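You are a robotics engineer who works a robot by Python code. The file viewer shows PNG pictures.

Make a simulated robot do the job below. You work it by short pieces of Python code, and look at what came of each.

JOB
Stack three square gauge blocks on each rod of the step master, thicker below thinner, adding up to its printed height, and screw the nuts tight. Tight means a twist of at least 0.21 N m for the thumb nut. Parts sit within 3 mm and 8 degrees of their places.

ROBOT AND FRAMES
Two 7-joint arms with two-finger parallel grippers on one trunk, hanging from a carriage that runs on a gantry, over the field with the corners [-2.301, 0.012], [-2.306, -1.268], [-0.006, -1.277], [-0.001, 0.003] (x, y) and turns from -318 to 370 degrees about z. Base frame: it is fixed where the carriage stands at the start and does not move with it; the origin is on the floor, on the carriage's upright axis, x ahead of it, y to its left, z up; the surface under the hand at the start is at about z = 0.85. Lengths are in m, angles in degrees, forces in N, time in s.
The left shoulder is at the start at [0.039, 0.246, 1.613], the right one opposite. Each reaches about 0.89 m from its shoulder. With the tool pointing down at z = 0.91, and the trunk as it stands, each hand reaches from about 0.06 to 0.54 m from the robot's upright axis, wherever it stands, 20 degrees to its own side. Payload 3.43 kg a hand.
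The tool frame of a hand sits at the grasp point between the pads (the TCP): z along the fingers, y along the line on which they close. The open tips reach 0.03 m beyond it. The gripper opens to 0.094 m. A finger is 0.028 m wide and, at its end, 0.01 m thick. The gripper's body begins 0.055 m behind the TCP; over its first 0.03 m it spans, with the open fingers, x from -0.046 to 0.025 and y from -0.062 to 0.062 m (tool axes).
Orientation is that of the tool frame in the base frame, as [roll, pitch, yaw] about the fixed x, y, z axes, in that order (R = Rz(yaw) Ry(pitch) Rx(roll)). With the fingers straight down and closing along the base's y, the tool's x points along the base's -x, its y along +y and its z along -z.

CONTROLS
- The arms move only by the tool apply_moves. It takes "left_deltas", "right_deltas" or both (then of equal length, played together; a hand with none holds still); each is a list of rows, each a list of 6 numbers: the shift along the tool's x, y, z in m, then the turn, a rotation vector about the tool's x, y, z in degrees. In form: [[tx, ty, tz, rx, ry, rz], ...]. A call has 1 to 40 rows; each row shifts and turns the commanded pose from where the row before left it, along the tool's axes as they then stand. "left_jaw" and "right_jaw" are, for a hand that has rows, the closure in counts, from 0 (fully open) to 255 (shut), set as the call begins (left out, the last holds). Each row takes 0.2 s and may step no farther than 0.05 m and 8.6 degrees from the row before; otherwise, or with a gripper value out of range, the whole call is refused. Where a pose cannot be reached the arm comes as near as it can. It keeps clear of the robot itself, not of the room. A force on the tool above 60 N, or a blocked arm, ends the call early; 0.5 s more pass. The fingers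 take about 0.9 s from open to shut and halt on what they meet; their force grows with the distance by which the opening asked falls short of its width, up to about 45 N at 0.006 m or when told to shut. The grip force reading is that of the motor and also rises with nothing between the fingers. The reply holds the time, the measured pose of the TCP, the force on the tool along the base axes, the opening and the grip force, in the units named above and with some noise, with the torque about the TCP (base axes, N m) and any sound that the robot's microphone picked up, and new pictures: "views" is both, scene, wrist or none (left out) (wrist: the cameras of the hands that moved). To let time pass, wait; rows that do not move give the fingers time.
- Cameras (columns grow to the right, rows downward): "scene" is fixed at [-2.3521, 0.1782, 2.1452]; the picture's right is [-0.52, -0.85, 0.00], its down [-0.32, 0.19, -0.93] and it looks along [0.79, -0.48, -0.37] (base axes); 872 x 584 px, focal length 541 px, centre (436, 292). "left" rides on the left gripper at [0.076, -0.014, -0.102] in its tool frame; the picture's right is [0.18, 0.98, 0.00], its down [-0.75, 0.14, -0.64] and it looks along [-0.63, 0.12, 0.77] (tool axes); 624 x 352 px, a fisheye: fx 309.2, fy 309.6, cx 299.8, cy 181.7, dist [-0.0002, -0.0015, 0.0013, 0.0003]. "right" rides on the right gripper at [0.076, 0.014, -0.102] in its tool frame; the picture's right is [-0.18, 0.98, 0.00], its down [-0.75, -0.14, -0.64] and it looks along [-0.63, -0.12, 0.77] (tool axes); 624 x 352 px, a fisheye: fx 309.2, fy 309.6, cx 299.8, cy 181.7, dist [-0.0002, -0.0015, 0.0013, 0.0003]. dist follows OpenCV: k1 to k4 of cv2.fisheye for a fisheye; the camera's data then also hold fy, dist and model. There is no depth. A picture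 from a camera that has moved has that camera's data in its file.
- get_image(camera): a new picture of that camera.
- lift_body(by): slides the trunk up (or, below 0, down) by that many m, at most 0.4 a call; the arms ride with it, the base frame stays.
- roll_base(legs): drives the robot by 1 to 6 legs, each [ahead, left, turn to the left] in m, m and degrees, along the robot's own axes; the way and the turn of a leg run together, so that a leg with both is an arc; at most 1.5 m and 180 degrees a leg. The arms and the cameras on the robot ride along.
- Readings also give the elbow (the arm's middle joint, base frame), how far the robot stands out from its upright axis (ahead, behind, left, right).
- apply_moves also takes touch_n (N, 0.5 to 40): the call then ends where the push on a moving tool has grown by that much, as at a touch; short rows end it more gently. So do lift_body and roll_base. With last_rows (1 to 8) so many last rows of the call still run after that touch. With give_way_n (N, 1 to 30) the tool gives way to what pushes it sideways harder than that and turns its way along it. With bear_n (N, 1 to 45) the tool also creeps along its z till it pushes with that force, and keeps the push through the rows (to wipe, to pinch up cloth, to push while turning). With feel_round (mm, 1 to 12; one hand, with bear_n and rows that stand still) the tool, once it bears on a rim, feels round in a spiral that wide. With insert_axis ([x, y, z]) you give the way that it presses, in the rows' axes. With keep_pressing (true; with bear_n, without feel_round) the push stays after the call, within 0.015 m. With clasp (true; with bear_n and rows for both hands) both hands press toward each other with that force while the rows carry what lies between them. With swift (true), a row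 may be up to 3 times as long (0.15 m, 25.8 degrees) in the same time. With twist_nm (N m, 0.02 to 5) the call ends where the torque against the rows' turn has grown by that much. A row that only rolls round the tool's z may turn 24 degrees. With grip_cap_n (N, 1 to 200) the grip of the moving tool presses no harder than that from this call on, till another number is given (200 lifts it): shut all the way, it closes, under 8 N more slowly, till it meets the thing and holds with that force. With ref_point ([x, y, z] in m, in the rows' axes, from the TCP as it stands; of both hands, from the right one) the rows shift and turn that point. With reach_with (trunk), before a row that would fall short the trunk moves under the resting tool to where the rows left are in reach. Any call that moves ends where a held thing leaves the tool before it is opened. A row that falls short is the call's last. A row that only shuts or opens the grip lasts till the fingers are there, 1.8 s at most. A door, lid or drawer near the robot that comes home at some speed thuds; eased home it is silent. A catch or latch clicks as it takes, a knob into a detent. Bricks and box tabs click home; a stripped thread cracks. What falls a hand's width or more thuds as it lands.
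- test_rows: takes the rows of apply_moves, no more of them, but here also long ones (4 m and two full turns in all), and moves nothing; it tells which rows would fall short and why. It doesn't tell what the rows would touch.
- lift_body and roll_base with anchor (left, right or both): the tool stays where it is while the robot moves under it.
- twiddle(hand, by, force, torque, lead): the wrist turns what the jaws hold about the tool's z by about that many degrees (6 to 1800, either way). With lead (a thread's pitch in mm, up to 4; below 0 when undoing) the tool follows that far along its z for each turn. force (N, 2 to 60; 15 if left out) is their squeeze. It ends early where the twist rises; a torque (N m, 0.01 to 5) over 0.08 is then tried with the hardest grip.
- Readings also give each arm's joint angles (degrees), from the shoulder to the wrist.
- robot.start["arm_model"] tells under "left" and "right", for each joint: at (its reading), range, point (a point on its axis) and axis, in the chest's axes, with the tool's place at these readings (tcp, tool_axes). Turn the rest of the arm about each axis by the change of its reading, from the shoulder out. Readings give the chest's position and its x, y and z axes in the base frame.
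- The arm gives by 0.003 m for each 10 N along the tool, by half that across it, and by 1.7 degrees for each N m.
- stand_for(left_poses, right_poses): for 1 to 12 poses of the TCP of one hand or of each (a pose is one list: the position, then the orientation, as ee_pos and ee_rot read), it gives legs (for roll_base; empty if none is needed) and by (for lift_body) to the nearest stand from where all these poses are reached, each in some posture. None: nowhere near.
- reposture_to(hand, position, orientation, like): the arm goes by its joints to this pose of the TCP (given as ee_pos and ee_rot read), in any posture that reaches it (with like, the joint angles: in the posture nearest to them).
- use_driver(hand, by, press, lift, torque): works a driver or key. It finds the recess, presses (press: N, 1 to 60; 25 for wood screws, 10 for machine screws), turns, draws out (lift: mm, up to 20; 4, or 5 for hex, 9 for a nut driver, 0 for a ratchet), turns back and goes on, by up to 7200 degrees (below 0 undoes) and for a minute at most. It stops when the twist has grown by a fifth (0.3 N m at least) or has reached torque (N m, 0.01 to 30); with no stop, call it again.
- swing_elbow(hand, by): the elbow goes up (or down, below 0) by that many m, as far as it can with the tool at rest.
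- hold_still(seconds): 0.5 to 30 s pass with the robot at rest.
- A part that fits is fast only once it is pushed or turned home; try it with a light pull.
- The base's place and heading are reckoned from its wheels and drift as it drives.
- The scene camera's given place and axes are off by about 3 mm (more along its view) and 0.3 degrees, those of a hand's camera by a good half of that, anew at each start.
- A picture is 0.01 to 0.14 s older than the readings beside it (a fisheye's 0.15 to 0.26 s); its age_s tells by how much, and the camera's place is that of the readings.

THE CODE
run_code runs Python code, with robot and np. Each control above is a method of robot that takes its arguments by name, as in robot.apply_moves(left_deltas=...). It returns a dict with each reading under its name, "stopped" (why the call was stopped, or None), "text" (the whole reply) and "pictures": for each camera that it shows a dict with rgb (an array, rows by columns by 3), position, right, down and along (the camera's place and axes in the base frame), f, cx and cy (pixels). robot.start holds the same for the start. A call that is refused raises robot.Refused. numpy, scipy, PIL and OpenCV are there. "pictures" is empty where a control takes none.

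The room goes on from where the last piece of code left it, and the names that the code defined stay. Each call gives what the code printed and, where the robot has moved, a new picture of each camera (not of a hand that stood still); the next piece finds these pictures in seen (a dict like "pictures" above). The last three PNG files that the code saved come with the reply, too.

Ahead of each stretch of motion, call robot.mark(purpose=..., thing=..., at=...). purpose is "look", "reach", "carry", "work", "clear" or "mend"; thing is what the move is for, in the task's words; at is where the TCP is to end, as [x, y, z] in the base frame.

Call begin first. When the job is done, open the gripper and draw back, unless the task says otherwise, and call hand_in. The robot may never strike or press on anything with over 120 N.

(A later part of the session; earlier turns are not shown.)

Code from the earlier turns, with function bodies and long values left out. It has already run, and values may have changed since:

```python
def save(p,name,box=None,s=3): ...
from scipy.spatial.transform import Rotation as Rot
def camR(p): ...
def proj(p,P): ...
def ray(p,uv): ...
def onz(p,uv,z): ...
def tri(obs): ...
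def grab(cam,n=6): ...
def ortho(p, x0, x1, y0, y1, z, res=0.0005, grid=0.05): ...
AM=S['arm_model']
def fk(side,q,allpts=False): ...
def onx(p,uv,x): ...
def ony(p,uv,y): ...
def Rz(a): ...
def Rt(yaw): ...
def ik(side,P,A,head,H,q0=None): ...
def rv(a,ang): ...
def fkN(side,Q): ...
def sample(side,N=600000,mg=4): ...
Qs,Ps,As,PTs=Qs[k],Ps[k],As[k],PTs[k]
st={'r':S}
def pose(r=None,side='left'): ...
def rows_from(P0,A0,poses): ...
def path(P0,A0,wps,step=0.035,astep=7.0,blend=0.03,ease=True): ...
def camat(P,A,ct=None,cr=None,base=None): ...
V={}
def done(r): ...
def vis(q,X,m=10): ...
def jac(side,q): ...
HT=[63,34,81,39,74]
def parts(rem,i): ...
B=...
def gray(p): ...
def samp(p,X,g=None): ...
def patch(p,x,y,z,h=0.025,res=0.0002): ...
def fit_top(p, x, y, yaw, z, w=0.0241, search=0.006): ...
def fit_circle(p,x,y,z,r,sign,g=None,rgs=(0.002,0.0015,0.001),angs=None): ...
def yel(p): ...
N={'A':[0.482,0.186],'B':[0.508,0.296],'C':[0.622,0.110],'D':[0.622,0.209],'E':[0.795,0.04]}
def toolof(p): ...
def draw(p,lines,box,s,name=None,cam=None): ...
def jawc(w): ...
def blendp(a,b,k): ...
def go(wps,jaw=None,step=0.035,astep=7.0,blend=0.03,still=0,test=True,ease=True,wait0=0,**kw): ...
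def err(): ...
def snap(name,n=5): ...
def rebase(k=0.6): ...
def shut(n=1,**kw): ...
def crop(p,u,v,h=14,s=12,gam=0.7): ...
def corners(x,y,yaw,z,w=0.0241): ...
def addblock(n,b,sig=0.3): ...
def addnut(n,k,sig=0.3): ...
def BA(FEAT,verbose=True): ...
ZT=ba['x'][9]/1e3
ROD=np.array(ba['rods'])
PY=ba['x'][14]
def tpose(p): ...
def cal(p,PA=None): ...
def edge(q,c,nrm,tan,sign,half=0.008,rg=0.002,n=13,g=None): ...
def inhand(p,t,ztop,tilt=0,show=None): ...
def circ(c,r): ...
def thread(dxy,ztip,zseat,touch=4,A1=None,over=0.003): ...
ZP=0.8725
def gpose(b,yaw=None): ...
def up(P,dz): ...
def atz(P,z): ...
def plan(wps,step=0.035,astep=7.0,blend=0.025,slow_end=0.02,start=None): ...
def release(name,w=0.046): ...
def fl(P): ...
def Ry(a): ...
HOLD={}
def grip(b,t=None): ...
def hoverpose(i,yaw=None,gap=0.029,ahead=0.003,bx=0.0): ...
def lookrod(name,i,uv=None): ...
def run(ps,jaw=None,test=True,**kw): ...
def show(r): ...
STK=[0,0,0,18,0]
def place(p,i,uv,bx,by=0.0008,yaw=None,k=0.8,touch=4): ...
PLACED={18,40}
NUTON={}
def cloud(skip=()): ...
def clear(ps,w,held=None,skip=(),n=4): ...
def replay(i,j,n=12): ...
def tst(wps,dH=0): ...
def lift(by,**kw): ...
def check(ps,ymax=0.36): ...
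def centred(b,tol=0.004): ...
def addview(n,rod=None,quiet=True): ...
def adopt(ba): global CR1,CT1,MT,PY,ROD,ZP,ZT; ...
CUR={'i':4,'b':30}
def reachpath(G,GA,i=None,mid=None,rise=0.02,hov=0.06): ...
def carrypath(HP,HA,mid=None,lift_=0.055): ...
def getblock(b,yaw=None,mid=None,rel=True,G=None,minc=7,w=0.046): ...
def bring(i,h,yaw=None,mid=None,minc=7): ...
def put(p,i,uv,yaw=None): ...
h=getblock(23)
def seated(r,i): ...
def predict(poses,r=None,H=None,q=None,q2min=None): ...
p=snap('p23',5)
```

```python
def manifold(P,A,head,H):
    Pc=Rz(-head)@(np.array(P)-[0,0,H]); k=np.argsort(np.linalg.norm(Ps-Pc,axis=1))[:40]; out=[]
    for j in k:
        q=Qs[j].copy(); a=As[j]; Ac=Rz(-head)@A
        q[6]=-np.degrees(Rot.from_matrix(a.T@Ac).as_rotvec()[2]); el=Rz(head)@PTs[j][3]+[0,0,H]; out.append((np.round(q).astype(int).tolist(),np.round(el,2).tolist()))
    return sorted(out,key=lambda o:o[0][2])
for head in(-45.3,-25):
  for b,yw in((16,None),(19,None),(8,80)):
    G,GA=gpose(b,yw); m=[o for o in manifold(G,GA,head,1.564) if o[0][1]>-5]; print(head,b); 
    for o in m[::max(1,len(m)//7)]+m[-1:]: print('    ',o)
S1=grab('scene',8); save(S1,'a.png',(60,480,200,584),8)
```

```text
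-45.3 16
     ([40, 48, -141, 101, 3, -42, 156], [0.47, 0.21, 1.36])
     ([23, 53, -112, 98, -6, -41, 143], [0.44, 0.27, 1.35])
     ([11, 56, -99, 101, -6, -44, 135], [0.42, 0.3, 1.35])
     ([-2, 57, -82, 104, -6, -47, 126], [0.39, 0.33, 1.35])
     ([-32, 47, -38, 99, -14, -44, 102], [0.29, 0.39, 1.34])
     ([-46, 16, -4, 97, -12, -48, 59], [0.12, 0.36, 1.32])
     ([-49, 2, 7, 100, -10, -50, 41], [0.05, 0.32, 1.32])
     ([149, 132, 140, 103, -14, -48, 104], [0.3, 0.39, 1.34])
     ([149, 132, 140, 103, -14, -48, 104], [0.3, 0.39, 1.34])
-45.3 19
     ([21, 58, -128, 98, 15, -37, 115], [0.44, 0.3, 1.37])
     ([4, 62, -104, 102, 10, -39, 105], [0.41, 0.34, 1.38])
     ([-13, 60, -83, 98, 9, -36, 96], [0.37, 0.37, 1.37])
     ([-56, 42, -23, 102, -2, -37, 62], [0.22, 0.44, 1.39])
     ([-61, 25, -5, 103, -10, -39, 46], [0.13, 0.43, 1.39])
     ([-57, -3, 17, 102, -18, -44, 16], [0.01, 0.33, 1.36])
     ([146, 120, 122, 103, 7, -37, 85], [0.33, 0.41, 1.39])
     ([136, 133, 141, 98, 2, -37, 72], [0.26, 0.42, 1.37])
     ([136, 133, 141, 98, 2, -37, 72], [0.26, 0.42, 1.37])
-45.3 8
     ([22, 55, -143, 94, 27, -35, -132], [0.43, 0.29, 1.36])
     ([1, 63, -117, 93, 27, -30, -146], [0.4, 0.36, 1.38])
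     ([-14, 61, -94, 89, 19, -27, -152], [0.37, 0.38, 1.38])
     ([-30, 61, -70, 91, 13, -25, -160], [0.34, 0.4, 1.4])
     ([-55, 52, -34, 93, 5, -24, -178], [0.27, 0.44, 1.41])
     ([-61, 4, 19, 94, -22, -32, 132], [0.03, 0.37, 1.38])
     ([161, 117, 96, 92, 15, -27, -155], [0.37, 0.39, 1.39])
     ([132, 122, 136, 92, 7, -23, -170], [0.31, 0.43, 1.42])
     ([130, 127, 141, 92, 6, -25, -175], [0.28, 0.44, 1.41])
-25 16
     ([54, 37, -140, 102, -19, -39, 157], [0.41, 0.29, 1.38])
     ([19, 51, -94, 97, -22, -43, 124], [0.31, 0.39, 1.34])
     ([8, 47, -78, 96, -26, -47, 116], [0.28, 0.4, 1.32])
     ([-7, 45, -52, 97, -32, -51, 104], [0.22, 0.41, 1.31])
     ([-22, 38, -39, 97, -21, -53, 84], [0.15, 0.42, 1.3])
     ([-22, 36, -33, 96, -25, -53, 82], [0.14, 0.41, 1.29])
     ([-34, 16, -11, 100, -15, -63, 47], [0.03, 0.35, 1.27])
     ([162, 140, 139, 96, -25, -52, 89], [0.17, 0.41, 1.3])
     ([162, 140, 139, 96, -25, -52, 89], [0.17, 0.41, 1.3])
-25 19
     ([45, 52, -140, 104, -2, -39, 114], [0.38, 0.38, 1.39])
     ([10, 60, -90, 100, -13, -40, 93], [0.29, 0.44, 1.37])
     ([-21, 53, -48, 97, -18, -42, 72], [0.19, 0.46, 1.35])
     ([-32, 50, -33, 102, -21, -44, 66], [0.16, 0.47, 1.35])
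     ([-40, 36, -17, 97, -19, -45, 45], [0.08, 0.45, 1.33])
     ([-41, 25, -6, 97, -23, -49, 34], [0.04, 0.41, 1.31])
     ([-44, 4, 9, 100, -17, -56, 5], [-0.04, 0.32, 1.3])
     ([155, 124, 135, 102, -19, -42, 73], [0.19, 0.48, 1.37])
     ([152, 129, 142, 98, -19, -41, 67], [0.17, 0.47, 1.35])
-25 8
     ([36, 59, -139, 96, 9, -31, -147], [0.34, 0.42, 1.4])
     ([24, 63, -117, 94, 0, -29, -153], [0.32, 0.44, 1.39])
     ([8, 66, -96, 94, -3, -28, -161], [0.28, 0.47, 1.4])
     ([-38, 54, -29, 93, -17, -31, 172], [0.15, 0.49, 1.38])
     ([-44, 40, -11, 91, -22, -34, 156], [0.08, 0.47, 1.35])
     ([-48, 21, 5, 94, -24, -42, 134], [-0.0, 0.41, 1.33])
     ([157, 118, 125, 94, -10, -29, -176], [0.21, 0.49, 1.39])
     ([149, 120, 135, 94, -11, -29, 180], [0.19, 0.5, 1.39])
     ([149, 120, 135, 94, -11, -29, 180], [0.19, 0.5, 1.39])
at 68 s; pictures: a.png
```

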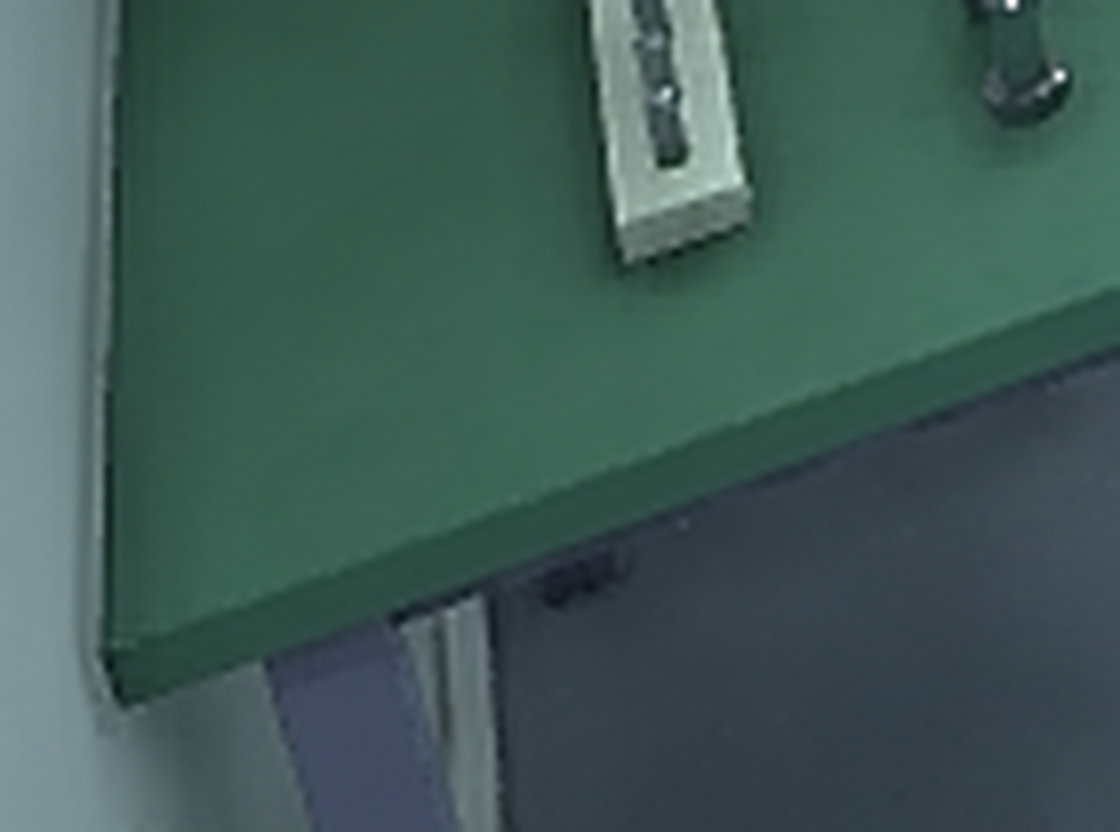

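```python
print('skirt bottom',onz(S1,(60+500/8-.5,480+700/8-.5),0),onz(S1,(60+507/8-.5,480+820/8-.5),0))
for h in(0.08,0.1,0.12): print('skirt top',h,onz(S1,(60+428/8-.5,480+700/8-.5),h),onz(S1,(60+452/8-.5,480+700/8-.5),h))
print('table edge',onz(S1,(60+104/8-.5,480+645/8-.5),0.85),onz(S1,(60+122/8-.5,480+20/8-.5),0.85),onz(S1,(79,339),0.85))
print('band',onz(S1,(60+84/8-.5,480+645/8-.5),0.85))
q=cal(V['r30']); save(ortho(q,0.6,0.95,0.3,0.55,ZT,0.0004,0.02),'a.png',s=1)
q=cal(V['s1']); save(ortho(q,0.05,0.35,0.3,0.55,ZT,0.0004,0.02),'b.png',s=1)
```

```text
skirt bottom [0.03211787 0.45947155 0.        ] [-0.06239039  0.46084995  0.        ]
skirt top 0.08 [-0.0355955   0.48385341  0.08      ] [-0.04266224  0.47222968  0.08      ]
skirt top 0.1 [-0.05802921  0.48089337  0.1       ] [-0.06502751  0.46938221  0.1       ]
skirt top 0.12 [-0.08046292  0.47793334  0.12      ] [-0.08739278  0.46653474  0.12      ]
table edge [-0.81168572  0.46862954  0.85      ] [-0.43384005  0.46647184  0.85      ] [0.8408691  0.45859254 0.85      ]
band [-0.80793989  0.47479087  0.85      ]
at 68 s; pictures: a.png, b.png
```

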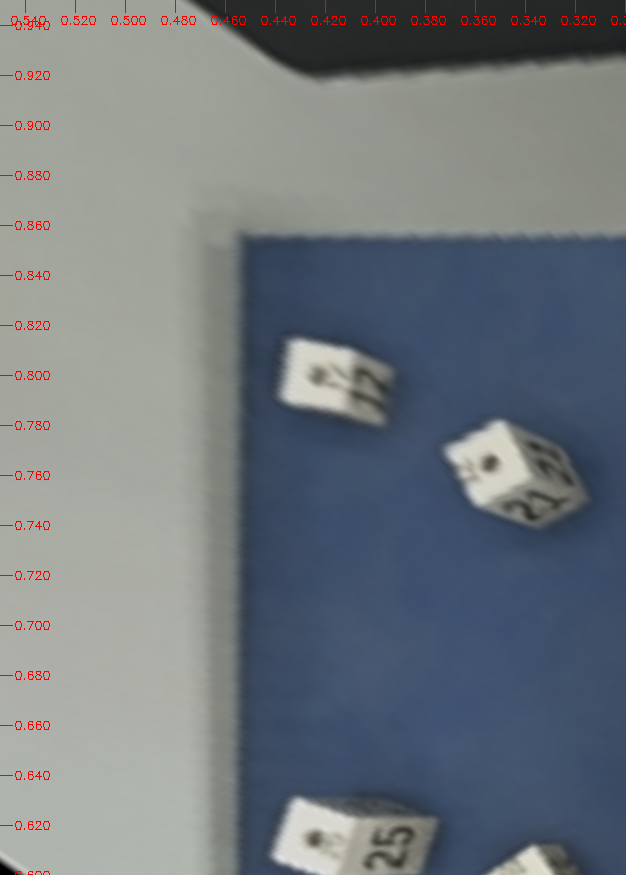

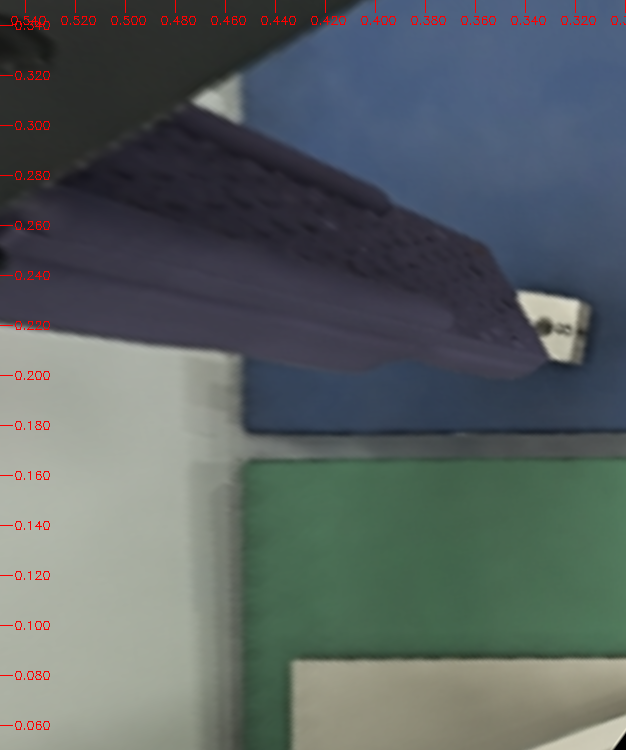

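```python
def check(ps,ymax=0.378):
    o=predict(ps,q2min=3); E=np.array([a[1] for a in o]); Q=np.array([a[0] for a in o]); t=robot.test_rows(left_deltas=rows_from(*st['cmd'],ps))['text']
    print('   elbow ymax %.3f end %s q end %s err %.4f'%(E[:,1].max(),np.round(E[-1],3),np.round(Q[-1]),max(a[2] for a in o)),'|',t)
    return 'every row is in reach' in t and E[:,1].max()<ymax
_cloud=cloud
def cloud(skip=()):
    out=[]
    for n,X in _cloud(skip):
        if n=='wall': X=X+[0,0.014,0]
        if n=='sign': X=X-[0.04,0,0]
        out.append((n,X))
    return out
def rebase(k=0.2):
    p=robot.get_image(camera='left')['pictures']['left']
    m=blendp(pose(),toolof(p),0.5); st['cmd']=blendp(st['cmd'],m,min(k,0.25))
h=getblock(22); p=bring(2,h)
```

```text
elbow ymax 0.319 end [0.098 0.318 1.29 ] q end [-40.   6.  30.  92. -38. -51.  39.] err 0.0000 | every row is in reach
   clearance [(9.9, 'stack4', 'tip1', 0), (10.2, 'b22', 'tip1', 14), (16.7, 'rod4', 'tip-1', 2), (36.2, 'b9', 'fing1', 15)]
t 69.0   pos [0.6957, 0.0328, 0.9368] rot [-179.9, -0.2, -176.6] F [-0.1, -0.1, -0.1] T [-0.01, -0.03, 0.02] w 0.0464 gf 0.0
   q [21.0, 19.4, 23.3, 42.8, -23.1, -68.5, 41.4] elbow [0.3856, 0.132, 1.2802] H 1.5637
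    {'left_mean force': [-0.15, 0.14, 0.92]}
t 72.6   pos [0.3627, 0.2382, 0.8843] rot [179.8, 0.0, 163.4] F [0.2, 0.4, 0.4] T [0.01, -0.01, -0.05] w 0.0464 gf 0.1
   q [-35.1, -4.8, 40.1, 92.2, -34.9, -56.5, 22.5] elbow [0.0715, 0.2612, 1.2729] H 1.5631
   read-cmd [ 0.8  0.4 -1.6] [ 0.19 -0.06  0.01] cam-cmd [-0.9  0.  -0.6] [ 0.22 -0.03  0.16]
   block off [2.2 0.3] yaw -17.4 w 23.7
t 73.4   pos [0.3631, 0.2381, 0.8848] rot [179.8, 0.0, 163.4] F [-0.5, 0.7, 0.2] T [0.0, 0.01, -0.01] w 0.0228 gf 44.8
   q [-35.1, -4.8, 40.1, 92.3, -35.0, -56.6, 22.6] elbow [0.0715, 0.2612, 1.2729] H 1.5631
    {'left_mean force': [0.25, 0.15, 0.03]}
   hold {'b': 22.0, 't': 22.0, 'tilt': -0.0011, 'ztop': -0.0135, 'zbot': -0.0355, 'yaw': -16.5302}
   hole 0.08 0.18 r 3.56 | x by front-bottom 0.08, front-top 0.68, back-top -0.37
   elbow ymax 0.316 end [0.281 0.119 1.233] q end [  9.   3.  42.  82. -83. -94.  90.] err 0.0332 | every row is in reach
   clearance [(29.0, 'rod2', 'held', 9), (47.7, 'b9', 'tip1', 0), (64.7, 'b24', 'fing-1', 0), (80.4, 'nutA', 'held', 4)]
t 76.4   pos [0.5621, 0.0262, 1.0323] rot [-179.9, 0.2, -176.5] F [0.7, 0.1, -0.4] T [-0.01, -0.01, 0.01] w 0.0228 gf 45.3
   q [1.8, -3.2, 38.3, 94.9, -41.5, -95.5, 52.1] elbow [0.2258, 0.1206, 1.2238] H 1.5631
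    {'left_mean force': [0.2, -0.09, -0.65]}
   read-cmd [-0.2  0.9 -1.3] [-0.09 -0.2   0.04] cam-cmd [-1.1  1.3 -0.5] [ 0.02 -0.35  0.2 ]
   hole -0.45 1.29 r 3.47 | x by front-bottom 0.10, front-top 0.20, back-top -0.35
   expect tip at [302.3  96.4]
at 76 s; pictures: scene, left, a.png
```

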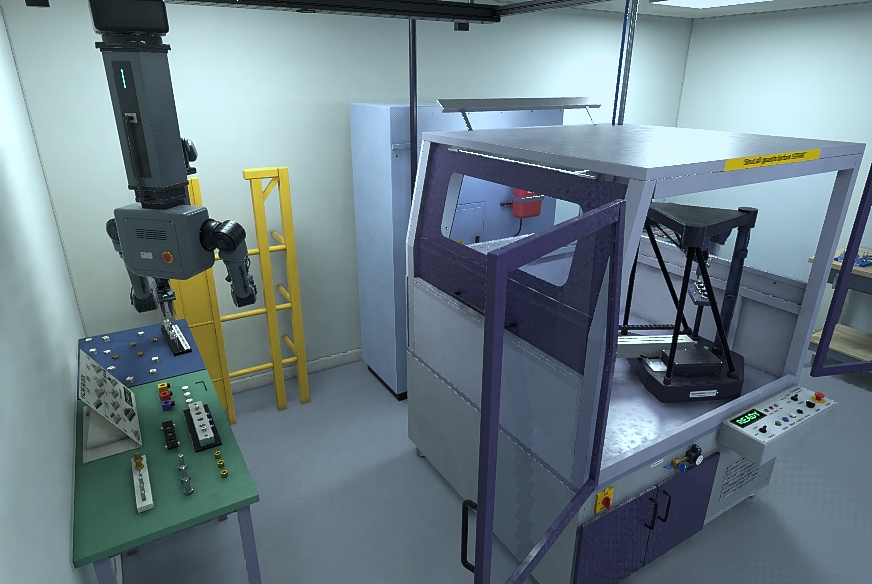

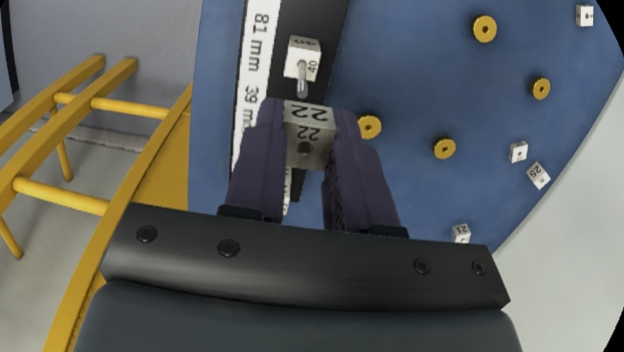

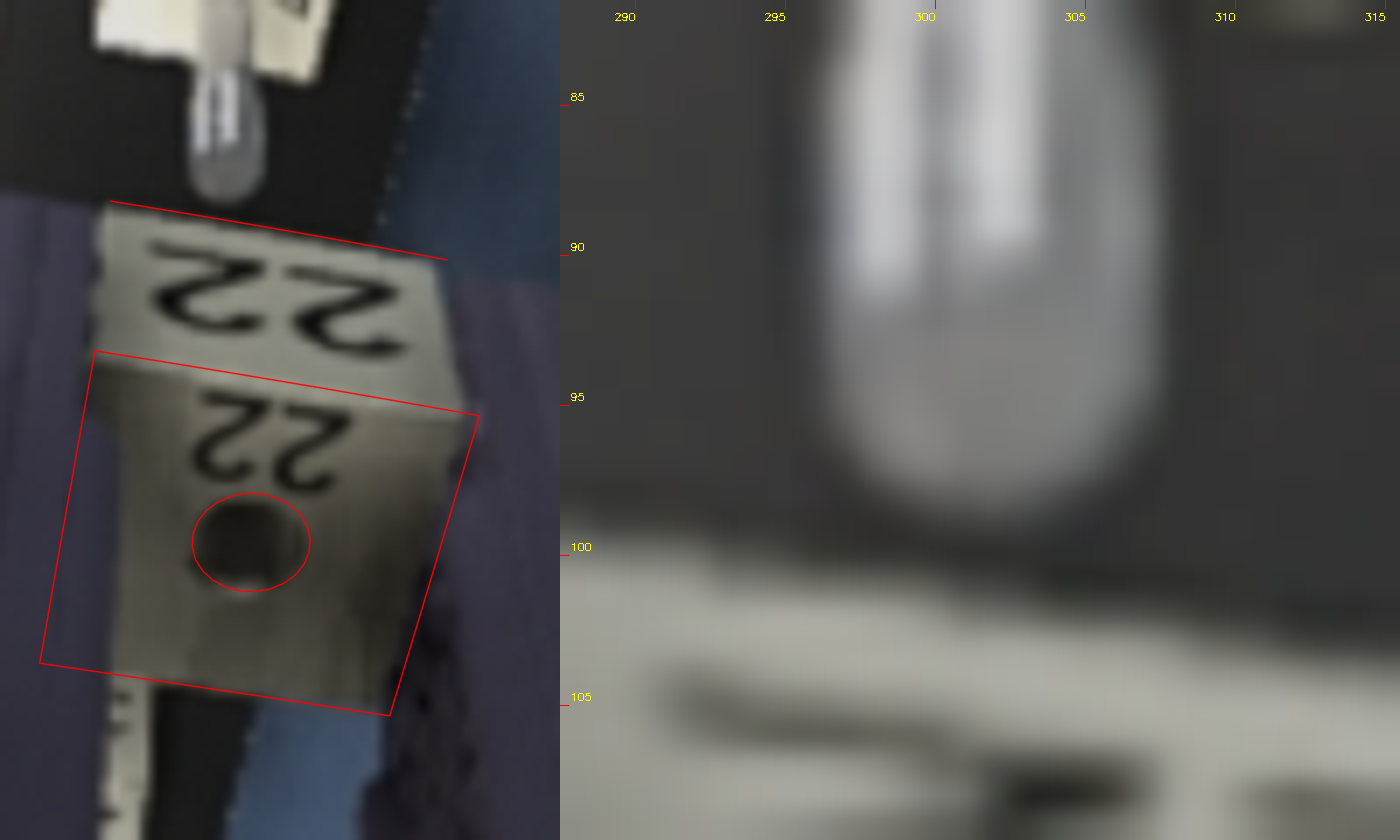

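```python
put(p,2,(301.9,94.3))
h=getblock(19); p=bring(2,h)
```

```text
rod seen at [0.5581 0.0254 0.969 ] diff [-1.2 -0.6  0. ]
   turn needed [ 0.03  0.28 -0.12]
   shift [-3.52 -1.78]
t 78.8 STOP stopped in row 7 (left hand): the force on the tool changed by as much as was asked; the comman pos [0.5601, 0.0229, 1.0043] rot [-180.0, 0.2, -176.5] F [-0.2, 1.0, 0.3] T [0.02, 0.0, 0.01] w 0.0228 gf 45.0
   q [-0.3, -0.1, 34.0, 90.5, -39.5, -89.9, 54.4] elbow [0.2292, 0.1402, 1.2225] H 1.5631
   height over seat 56.4 mm, over tip contact -0.3 mm
Traceback (most recent call last):
  File "code45", line 2, in <module>
    put(p,2,(301.9,94.3))
    ~~~^^^^^^^^^^^^^^^^^^
  File "code39", line 28, in put
    h=HOLD['h']; r=place(p,i,uv,float(np.median([h['hx'],h['fb'],h['tb'],h['ft']])),0.0008,yaw); seated(r,i)
                                                                                                 ~~~~~~^^^^^
  File "code41", line 5, in seated
    assert (r['stopped'] or r['left_wrist_force'][2]>0.8) and abs(e)<0.003, 'not seated'
           ^^^^^^^^^^^^^^^^^^^^^^^^^^^^^^^^^^^^^^^^^^^^^^^^^^^^^^^^^^^^^^^
AssertionError: not seated
at 79 s; pictures: scene, left
```

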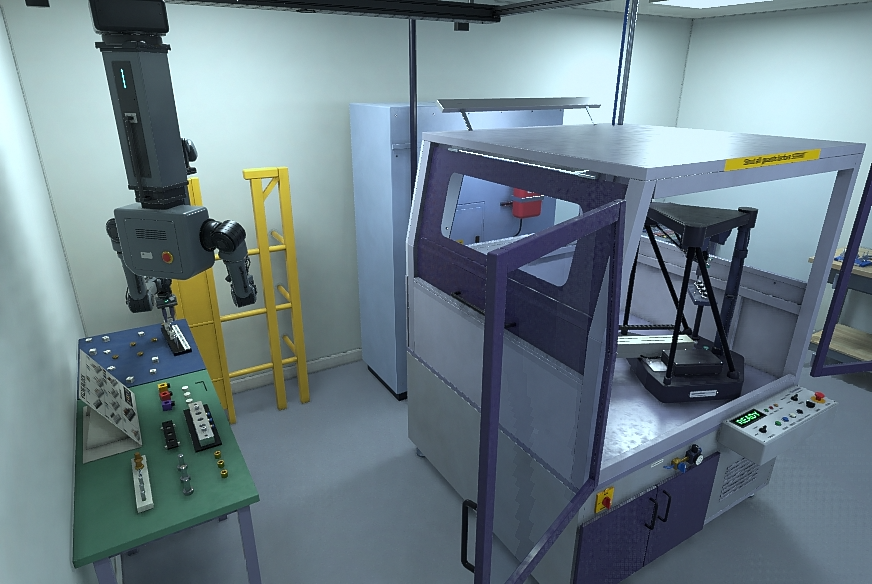

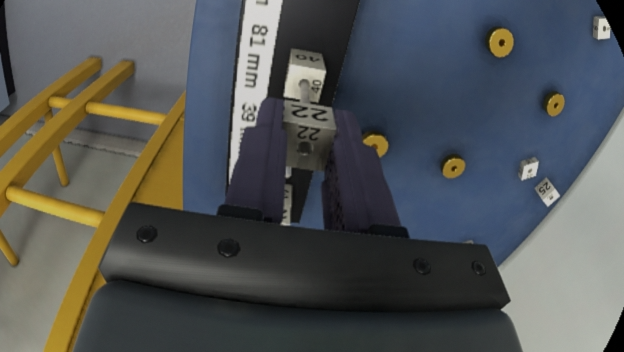

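```python
err(); p2=snap('t22',5); p2['gone']=set(PLACED)|{22}
def offsets(p):
    q=cal(p); out=[]
    for k,(x,y) in N.items():
        z=ZT+0.014
        if k in NUTON or min(vis(q,np.array(circ([x,y,z],0.014))))<2: continue
        g=p['rgb'][...,0].astype(float); o=fit_circle(q,x,y,z,0.0137,-1,g,rgs=(0.004,0.002,0.0015)); out.append((k,round((o[0]-x)*1e3,1),round((o[1]-y)*1e3,1),round(o[2]*1e3,1)))
    for i in range(5):
        z=ZP+STK[i]/1e3
        if STK[i] and min(vis(q,corners(*ROD[i][:2],PY,z)))>1:
            f=fit_top(q,*ROD[i][:2],PY,z,search=0.003)
            if f: out.append(('stack%d'%i,round((f['x']-ROD[i][0])*1e3,1),round((f['y']-ROD[i][1])*1e3,1),round(f['yaw'],1),round(f['w']*1e3,1)))
    print(np.round(tpose(p)[0],4),[tuple(v if isinstance(v,str) else float(v) for v in o) for o in out])
offsets(V['r22']); offsets(p2)
h2=inhand(p2,22,HOLD['ztop'],HOLD['tilt'])
q=cal(p2); draw(p2,[[ROD[2]+[0,s*0.003,0],ROD[2]+[0,s*0.003,-0.055]] for s in(1,-1)]+[np.r_[corners(*ROD[2][:2],PY,ZP+0.04),corners(*ROD[2][:2],PY,ZP+0.04)[:1]]],(270,40,350,130),10,'a.png',q);
```

```text
read-cmd [ 1.3 -0.6  0. ] [ 0.01 -0.2   0.14] cam-cmd [-1.3  1.  -0.3] [ 0.16 -0.41  0.33]
[0.5616 0.0264 1.0327] [('A', -1.5, -1.5, 13.6), ('B', -1.8, -2.2, 13.7), ('C', -1.9, -0.8, 13.6), ('stack2', -1.2, -0.6, 3.7, 24.2)]
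[0.5588 0.0237 1.0041] [('A', -0.0, -0.4, 13.7), ('B', -0.1, -0.5, 13.9), ('C', 0.3, -0.6, 13.8), ('stack2', -0.1, -0.5, 3.3, 24.3)]
   hole -0.47 0.79 r 3.07 | x by front-bottom 0.13, front-top 0.18, back-top -0.32
at 79 s; pictures: a.png
```

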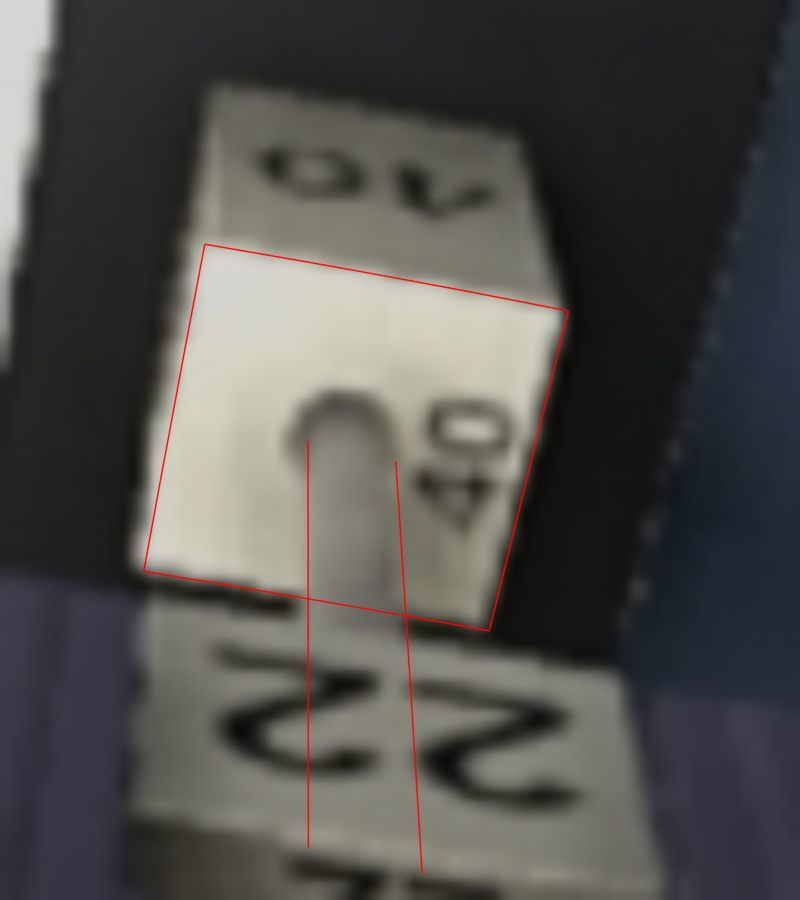

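```python
def rethread(i,d,touch=4):
    P0,A0=st['cmd']; xy=P0[:2]+d; zseat=ZP+STK[i]/1e3-HOLD['zbot']; zs=[P0[2]+0.0005,P0[2]-0.001,P0[2]-0.003,P0[2]-0.005]; z2=zseat+0.004
    if zs[-1]-z2>0.002: zs+=list(np.linspace(zs[-1],z2,int(np.ceil((zs[-1]-z2)/0.015))+1)[1:])
    zs+=list(np.arange(zs[-1]-0.0015,zseat-0.0048,-0.0015))
    r=run([(np.r_[xy,z],A0) for z in zs],touch_n=touch); print('   height over seat %.1f mm'%((r['left_ee_pos'][2]-zseat)*1e3)); return r
r=rethread(2,np.array([0.0004,0.001])); seated(r,2); err()
```

```text
t 83.0 STOP stopped in row 13 (left hand): the force on the tool changed by as much as was asked; the comma pos [0.5598, 0.0249, 0.9473] rot [-179.9, 0.2, -176.5] F [-0.2, -0.6, 0.7] T [-0.01, 0.0, 0.0] w 0.0228 gf 45.2
   q [-1.8, 6.0, 26.3, 79.9, -33.7, -78.9, 55.8] elbow [0.25, 0.1659, 1.2284] H 1.5631
   height over seat -0.6 mm
   read-cmd [0.6 0.4 0. ] [-0.09 -0.2   0.14] cam-cmd [-0.  -0.2  0.8] [ 0.06 -0.34  0.25]
at 83 s; pictures: scene, left
```

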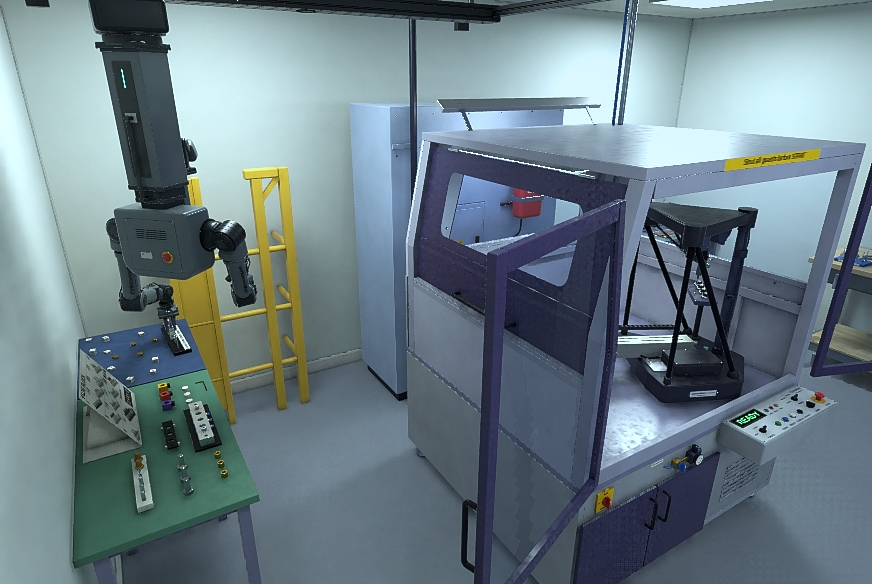

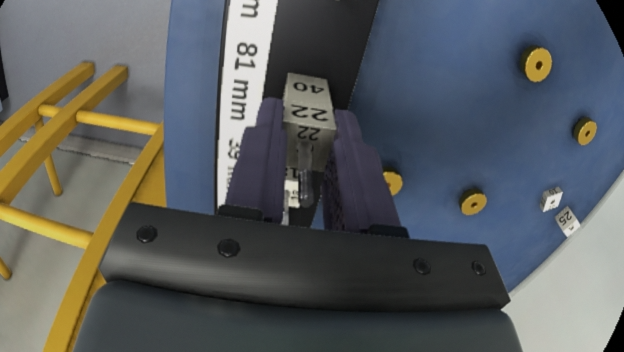

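```python
def rebase(k=0): pass
def carrypath(HP,HA,mid=None,lift_=0.055):
    P0,A0=st['cmd']; d=(P0-HP)[:2]; L=np.linalg.norm(d); k=min(0.45,0.05/L); W=np.r_[HP[:2]+d*k,HP[2]]; W[1]=max(W[1],min(HP[1]+0.055,P0[1]))
    ps=plan([(up(P0,lift_),A0)]+(mid or [])+[(W,blendp((HP,HA),(P0,A0),k)[1]),(HP,HA)],step=0.04); return ps+[ps[-1]]*3
def place(p,i,uv,bx,by=0.0008,yaw=None,k=0.8,touch=4,wv=0.6):
    yaw=PY if yaw is None else yaw
    P,A=tpose(p); Xr=onz(cal(p),uv,ROD[i][2]); print('   rod seen at',np.round(Xr,4),'diff',np.round((Xr-ROD[i])*1e3,1))
    Aw=Rz(yaw)@Ry(HOLD['tilt'])@Rt(0); dv=Rot.from_matrix(Aw@A.T).as_rotvec(degrees=True); print('   turn needed',np.round(dv,2))
    if np.linalg.norm(dv[:2])<0.35: dv=dv*[0,0,1]
    dR=Rot.from_rotvec(dv*k,degrees=True).as_matrix(); A2=dR@A
    off=A2@(Ry(HOLD['tilt'])@Rt(0)).T@np.array([bx,by,HOLD['zbot']]); d1=(Xr-off-P)[:2]; d2=(ROD[i]-off-st['cmd'][0])[:2]; d=wv*d1+(1-wv)*d2
    print('   shift seen',np.round(d1*1e3,2),'reckoned',np.round(d2*1e3,2))
    return thread(d,ROD[i][2]-HOLD['zbot'],ZP+STK[i]/1e3-HOLD['zbot'],touch,dR@st['cmd'][1])
h=getblock(19); p=bring(2,h)
```

```text
elbow ymax 0.401 end [0.042 0.367 1.361] q end [-58.   6.  11.  99. -17. -40.  26.] err 0.0231 | every row is in reach
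Traceback (most recent call last):
  File "code48", line 15, in <module>
    h=getblock(19); p=bring(2,h)
  File "code39", line 17, in getblock
    assert check(ps) and clear(ps,w)>minc
           ^^^^^^^^^^^^^^^^^^^^^^^^^^^^^^
AssertionError
at 83 s; pictures: scene
```

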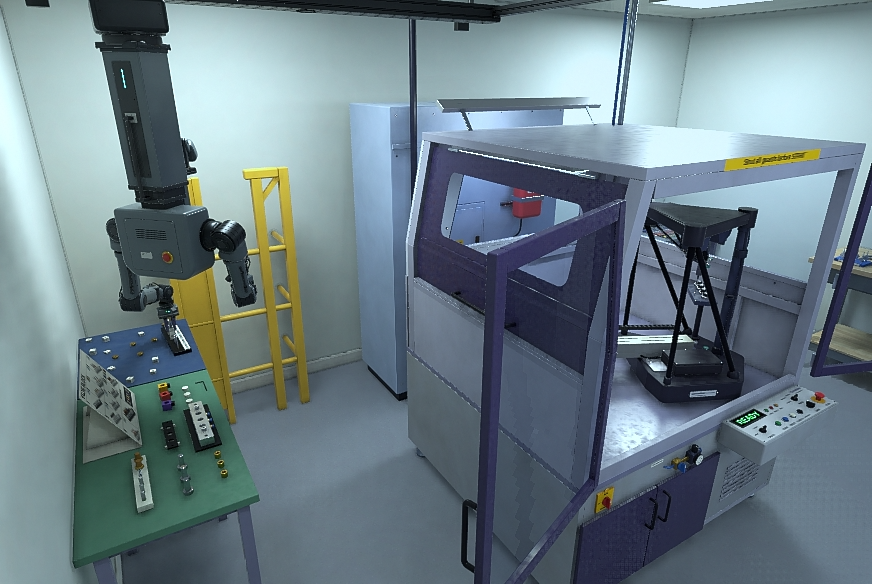

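```python
G,GA=gpose(19); P0,A0=st['cmd']
for mid,hov in((None,0.06),([(np.array([0.42,0.2,0.94]),Rt(-12))],0.04)):
    ps=reachpath(G,GA,mid=mid,hov=hov)
    for m in(-5,0,3):
        o=predict(ps,q2min=m); print(m,[round(float(a[1][1]),3) for a in o][3:],np.round(o[-1][0]),round(max(a[2] for a in o),3))
    clear(ps,0.046); print(robot.test_rows(left_deltas=rows_from(*st['cmd'],ps))['text'])
```

```text
-5 [0.123, 0.151, 0.182, 0.206, 0.258, 0.299, 0.33, 0.351, 0.366, 0.373, 0.366, 0.362, 0.36] [-58.   5.  13.  99. -17. -40.  24.] 0.013
0 [0.149, 0.178, 0.209, 0.236, 0.274, 0.311, 0.34, 0.361, 0.375, 0.382, 0.374, 0.37, 0.368] [-58.   7.  11.  99. -17. -40.  26.] 0.02
3 [0.168, 0.197, 0.227, 0.291, 0.318, 0.346, 0.37, 0.388, 0.401, 0.381, 0.373, 0.369, 0.367] [-58.   6.  11.  99. -17. -40.  26.] 0.023
   clearance [(9.5, 'stack2', 'tip1', 0), (10.1, 'b19', 'tip1', 14), (16.7, 'rod2', 'tip-1', 2), (29.1, 'sign', 'cam', 15)]
every row is in reach
-5 [0.123, 0.148, 0.199, 0.251, 0.287, 0.31, 0.329, 0.345, 0.359, 0.368, 0.367, 0.363, 0.361] [-58.   5.  12.  99. -17. -40.  24.] 0.007
0 [0.153, 0.179, 0.21, 0.259, 0.293, 0.316, 0.335, 0.351, 0.364, 0.373, 0.372, 0.368, 0.366] [-58.   6.  11.  99. -17. -40.  25.] 0.018
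3 [0.169, 0.195, 0.221, 0.266, 0.299, 0.321, 0.339, 0.355, 0.368, 0.377, 0.376, 0.372, 0.37] [-59.   7.  11.  99. -17. -40.  26.] 0.022
   clearance [(9.5, 'stack2', 'tip1', 0), (10.1, 'b19', 'tip1', 14), (16.5, 'rod2', 'tip-1', 2), (29.1, 'sign', 'cam', 15)]
every row is in reach
at 83 s; pictures: scene
```

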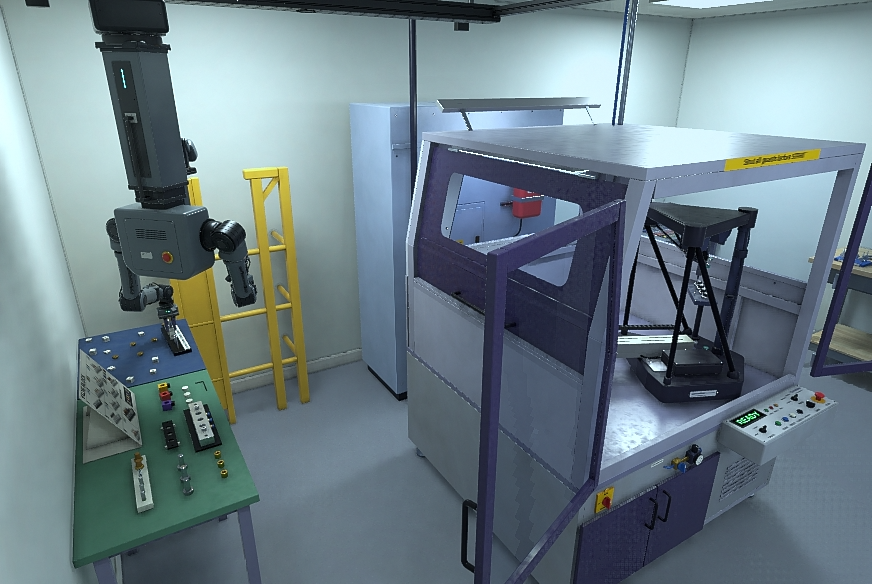

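```python
P0,A0=st['cmd']; c0=st['cmd']
for H in(1.5637,1.60,1.625):
  q0=predict([(up(P0,0.07),A0)],H=H,q2min=-5)[-1][0]
  for b,yw in((19,None),(19,59.8),(16,None),(8,80.2)):
    G,GA=gpose(b,yw); s=''
    for mid in([(np.array([0.42,0.2,0.94]),Rt(0))],[(np.array([0.40,G[1]+0.09,0.94]),Rt(0)),(np.array([G[0]+0.06,G[1]+0.05,0.93]),GA)]):
      ps=reachpath(G,GA,mid=mid,hov=0.04)
      for m in(-5,1):
        o=predict(ps[2:],q2min=m,H=H,q=q0); s+=' | %.3f q1 %.0f q2 %.0f e%.3f'%(max(a[1][1] for a in o),min(a[0][0] for a in o),o[-1][0][1],max(a[2] for a in o))
    print(H,b,yw,s)
for dH in(0.03,0.036,0.045):
    G,GA=gpose(10); print(dH,tst([(atz(P0,1.02),A0),(atz(P0,1.02)+[0,0.06,0],A0),(atz(G,0.96),GA),(G,GA)],dH))
```

```text
1.5637 19 None  | 0.375 q1 -61 q2 7 e0.007 | 0.381 q1 -61 q2 9 e0.018 | 0.334 q1 -59 q2 -4 e0.008 | 0.359 q1 -61 q2 2 e0.019
1.5637 19 59.8  | 0.333 q1 -59 q2 -4 e0.005 | 0.362 q1 -61 q2 2 e0.018 | 0.336 q1 -59 q2 -3 e0.008 | 0.361 q1 -61 q2 2 e0.018
1.5637 16 None  | 0.347 q1 -52 q2 8 e0.007 | 0.352 q1 -52 q2 9 e0.019 | 0.325 q1 -52 q2 2 e0.009 | 0.333 q1 -52 q2 3 e0.019
1.5637 8 80.2  | 0.338 q1 -60 q2 -4 e0.004 | 0.370 q1 -64 q2 2 e0.017 | 0.338 q1 -60 q2 -4 e0.007 | 0.369 q1 -63 q2 2 e0.018
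1.6 19 None  | 0.339 q1 -55 q2 1 e0.000 | 0.375 q1 -57 q2 10 e0.000 | 0.319 q1 -55 q2 -4 e0.000 | 0.347 q1 -57 q2 2 e0.000
1.6 19 59.8  | 0.319 q1 -55 q2 -4 e0.000 | 0.350 q1 -57 q2 2 e0.000 | 0.320 q1 -55 q2 -4 e0.000 | 0.349 q1 -57 q2 2 e0.000
1.6 16 None  | 0.302 q1 -47 q2 -1 e0.000 | 0.339 q1 -48 q2 8 e0.000 | 0.292 q1 -47 q2 -4 e0.000 | 0.331 q1 -49 q2 4 e0.000
1.6 8 80.2  | 0.329 q1 -56 q2 -3 e0.000 | 0.357 q1 -59 q2 2 e0.000 | 0.330 q1 -55 q2 -4 e0.000 | 0.357 q1 -58 q2 2 e0.000
1.625 19 None  | 0.348 q1 -53 q2 5 e0.000 | 0.348 q1 -53 q2 5 e0.000 | 0.322 q1 -51 q2 -4 e0.000 | 0.339 q1 -54 q2 2 e0.000
1.625 19 59.8  | 0.313 q1 -52 q2 -4 e0.000 | 0.336 q1 -53 q2 2 e0.000 | 0.315 q1 -52 q2 -3 e0.000 | 0.340 q1 -54 q2 2 e0.000
1.625 16 None  | 0.305 q1 -45 q2 1 e0.000 | 0.313 q1 -45 q2 3 e0.000 | 0.297 q1 -45 q2 -2 e0.000 | 0.310 q1 -46 q2 2 e0.000
1.625 8 80.2  | 0.318 q1 -52 q2 -3 e0.000 | 0.348 q1 -55 q2 2 e0.000 | 0.317 q1 -51 q2 -4 e0.000 | 0.350 q1 -55 q2 2 e0.000
0.03 ok
0.036 ok
0.045 ok
at 83 s; pictures: scene
```

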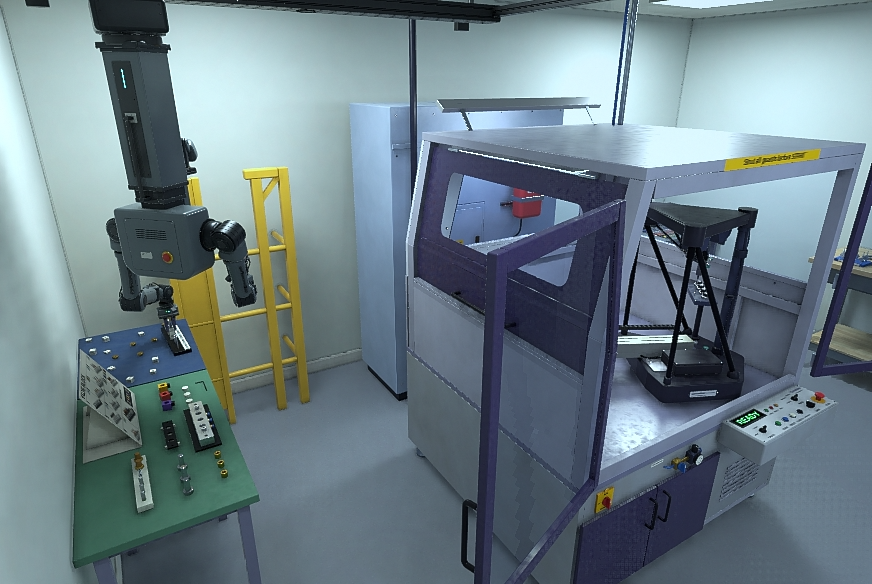

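```python
def lift(by,**kw):
    r=done(robot.lift_body(by=by,**kw))
    if not kw.get('anchor'): st['cmd']=(st['cmd'][0]+[0,0,by],st['cmd'][1])
    return r
def check(ps,ymax=0.365):
    o=predict(ps,q2min=0); E=np.array([a[1] for a in o]); Q=np.array([a[0] for a in o]); t=robot.test_rows(left_deltas=rows_from(*st['cmd'],ps))['text']
    print('   elbow ymax %.3f end %s q end %s err %.4f'%(E[:,1].max(),np.round(E[-1],3),np.round(Q[-1]),max(a[2] for a in o)),'|',t)
    return 'every row is in reach' in t and E[:,1].max()<ymax
release('22 mm gauge block'); robot.mark(purpose='clear',thing='22 mm gauge block',at=fl(up(st['cmd'][0],0.042))); lift(0.042); err()
h=getblock(19,B[19][2]+90,rel=False); p=bring(2,h)
```

```text
t 83.8   pos [0.5598, 0.0249, 0.9472] rot [-179.9, 0.2, -176.5] F [0.0, 0.2, 0.4] T [-0.03, 0.0, -0.02] w 0.0458 gf 0.1
   q [-1.8, 6.0, 26.3, 79.9, -33.7, -78.9, 55.8] elbow [0.25, 0.1659, 1.2284] H 1.5631
    {'left_mean force': [0.23, -0.1, 0.32]}
t 85.0   pos [0.56, 0.0248, 0.9886] rot [-179.9, 0.2, -176.5] F [0.4, 1.2, -0.8] T [0.01, 0.02, -0.02] w 0.0458 gf 0.1
   q [-1.7, 6.1, 26.3, 79.8, -34.1, -78.9, 56.3] elbow [0.2495, 0.1675, 1.2705] H 1.606
   read-cmd [ 0.8  0.3 -0.7] [-0.09 -0.2   0.14] cam-cmd [ 0.2 -0.8  1.3] [-0.05 -0.33  0.24]
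   elbow ymax 0.344 end [0.04  0.331 1.372] q end [-52.   1.  15.  89. -16. -37. 106.] err 0.0000 | every row is in reach
   clearance [(10.1, 'b19', 'tip1', 13), (17.0, 'rod2', 'tip-1', 1), (32.4, 'stack2', 'tip1', 0), (42.1, 'b8', 'tip1', 14)]
t 88.2   pos [0.225, 0.2466, 0.8844] rot [180.0, 0.1, -120.4] F [0.0, 0.6, 0.4] T [-0.03, 0.0, -0.02] w 0.0458 gf 0.0
   q [-48.9, -7.4, 24.2, 88.6, -17.5, -39.4, 94.8] elbow [0.0138, 0.2879, 1.3617] H 1.6055
   read-cmd [ 0.9 -0.5  0.5] [ 0.09 -0.05 -0.18] cam-cmd [-1.1 -0.7  0.6] [ 0.16  0.09 -0.  ]
   block off [ 2.2 -0.1] yaw -30.6 w 23.5
t 89.4   pos [0.2239, 0.2467, 0.8841] rot [180.0, 0.1, -120.4] F [-0.3, 0.5, 0.3] T [0.03, 0.0, 0.0] w 0.0233 gf 44.7
   q [-48.8, -7.4, 24.2, 88.7, -17.5, -39.5, 94.7] elbow [0.013, 0.2895, 1.3642] H 1.6055
    {'left_mean force': [-0.01, 0.16, 0.05]}
   hold {'b': 19.0, 't': 19.0, 'tilt': -0.0807, 'ztop': -0.015, 'zbot': -0.034, 'yaw': 59.6717}
   hole -0.16 0.85 r 3.26 | x by front-bottom 0.39, front-top -0.01, back-top 0.04
   elbow ymax 0.349 end [0.335 0.218 1.301] q end [  2.  24.  12.  78. -80. -66. 114.] err 0.0000 | every row is in reach
   clearance [(29.0, 'rod2', 'held', 13), (46.0, 'b8', 'tip1', 0), (58.5, 'sign', 'body', 0), (59.0, 'b16', 'fing-1', 0)]
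t 92.9   pos [0.5609, 0.024, 1.0317] rot [-179.9, 0.3, -176.4] F [-0.4, 0.5, -0.5] T [0.0, 0.01, 0.04] w 0.0233 gf 44.9
   q [1.4, 7.6, 31.4, 82.5, -64.8, -83.7, 81.8] elbow [0.2686, 0.1645, 1.2739] H 1.6051
    {'left_mean force': [0.05, 0.06, -0.76]}
   read-cmd [-1.1 -1.3 -0.3] [-0.09 -0.22  0.14] cam-cmd [-0.2  0.  -0.1] [ 0.02 -0.37  0.22]
   hole -0.14 0.67 r 3.29 | x by front-bottom 0.26, front-top 0.46, back-top -0.09
   expect tip at [305.1  97.9]
at 93 s; pictures: scene, right, left, a.png
```

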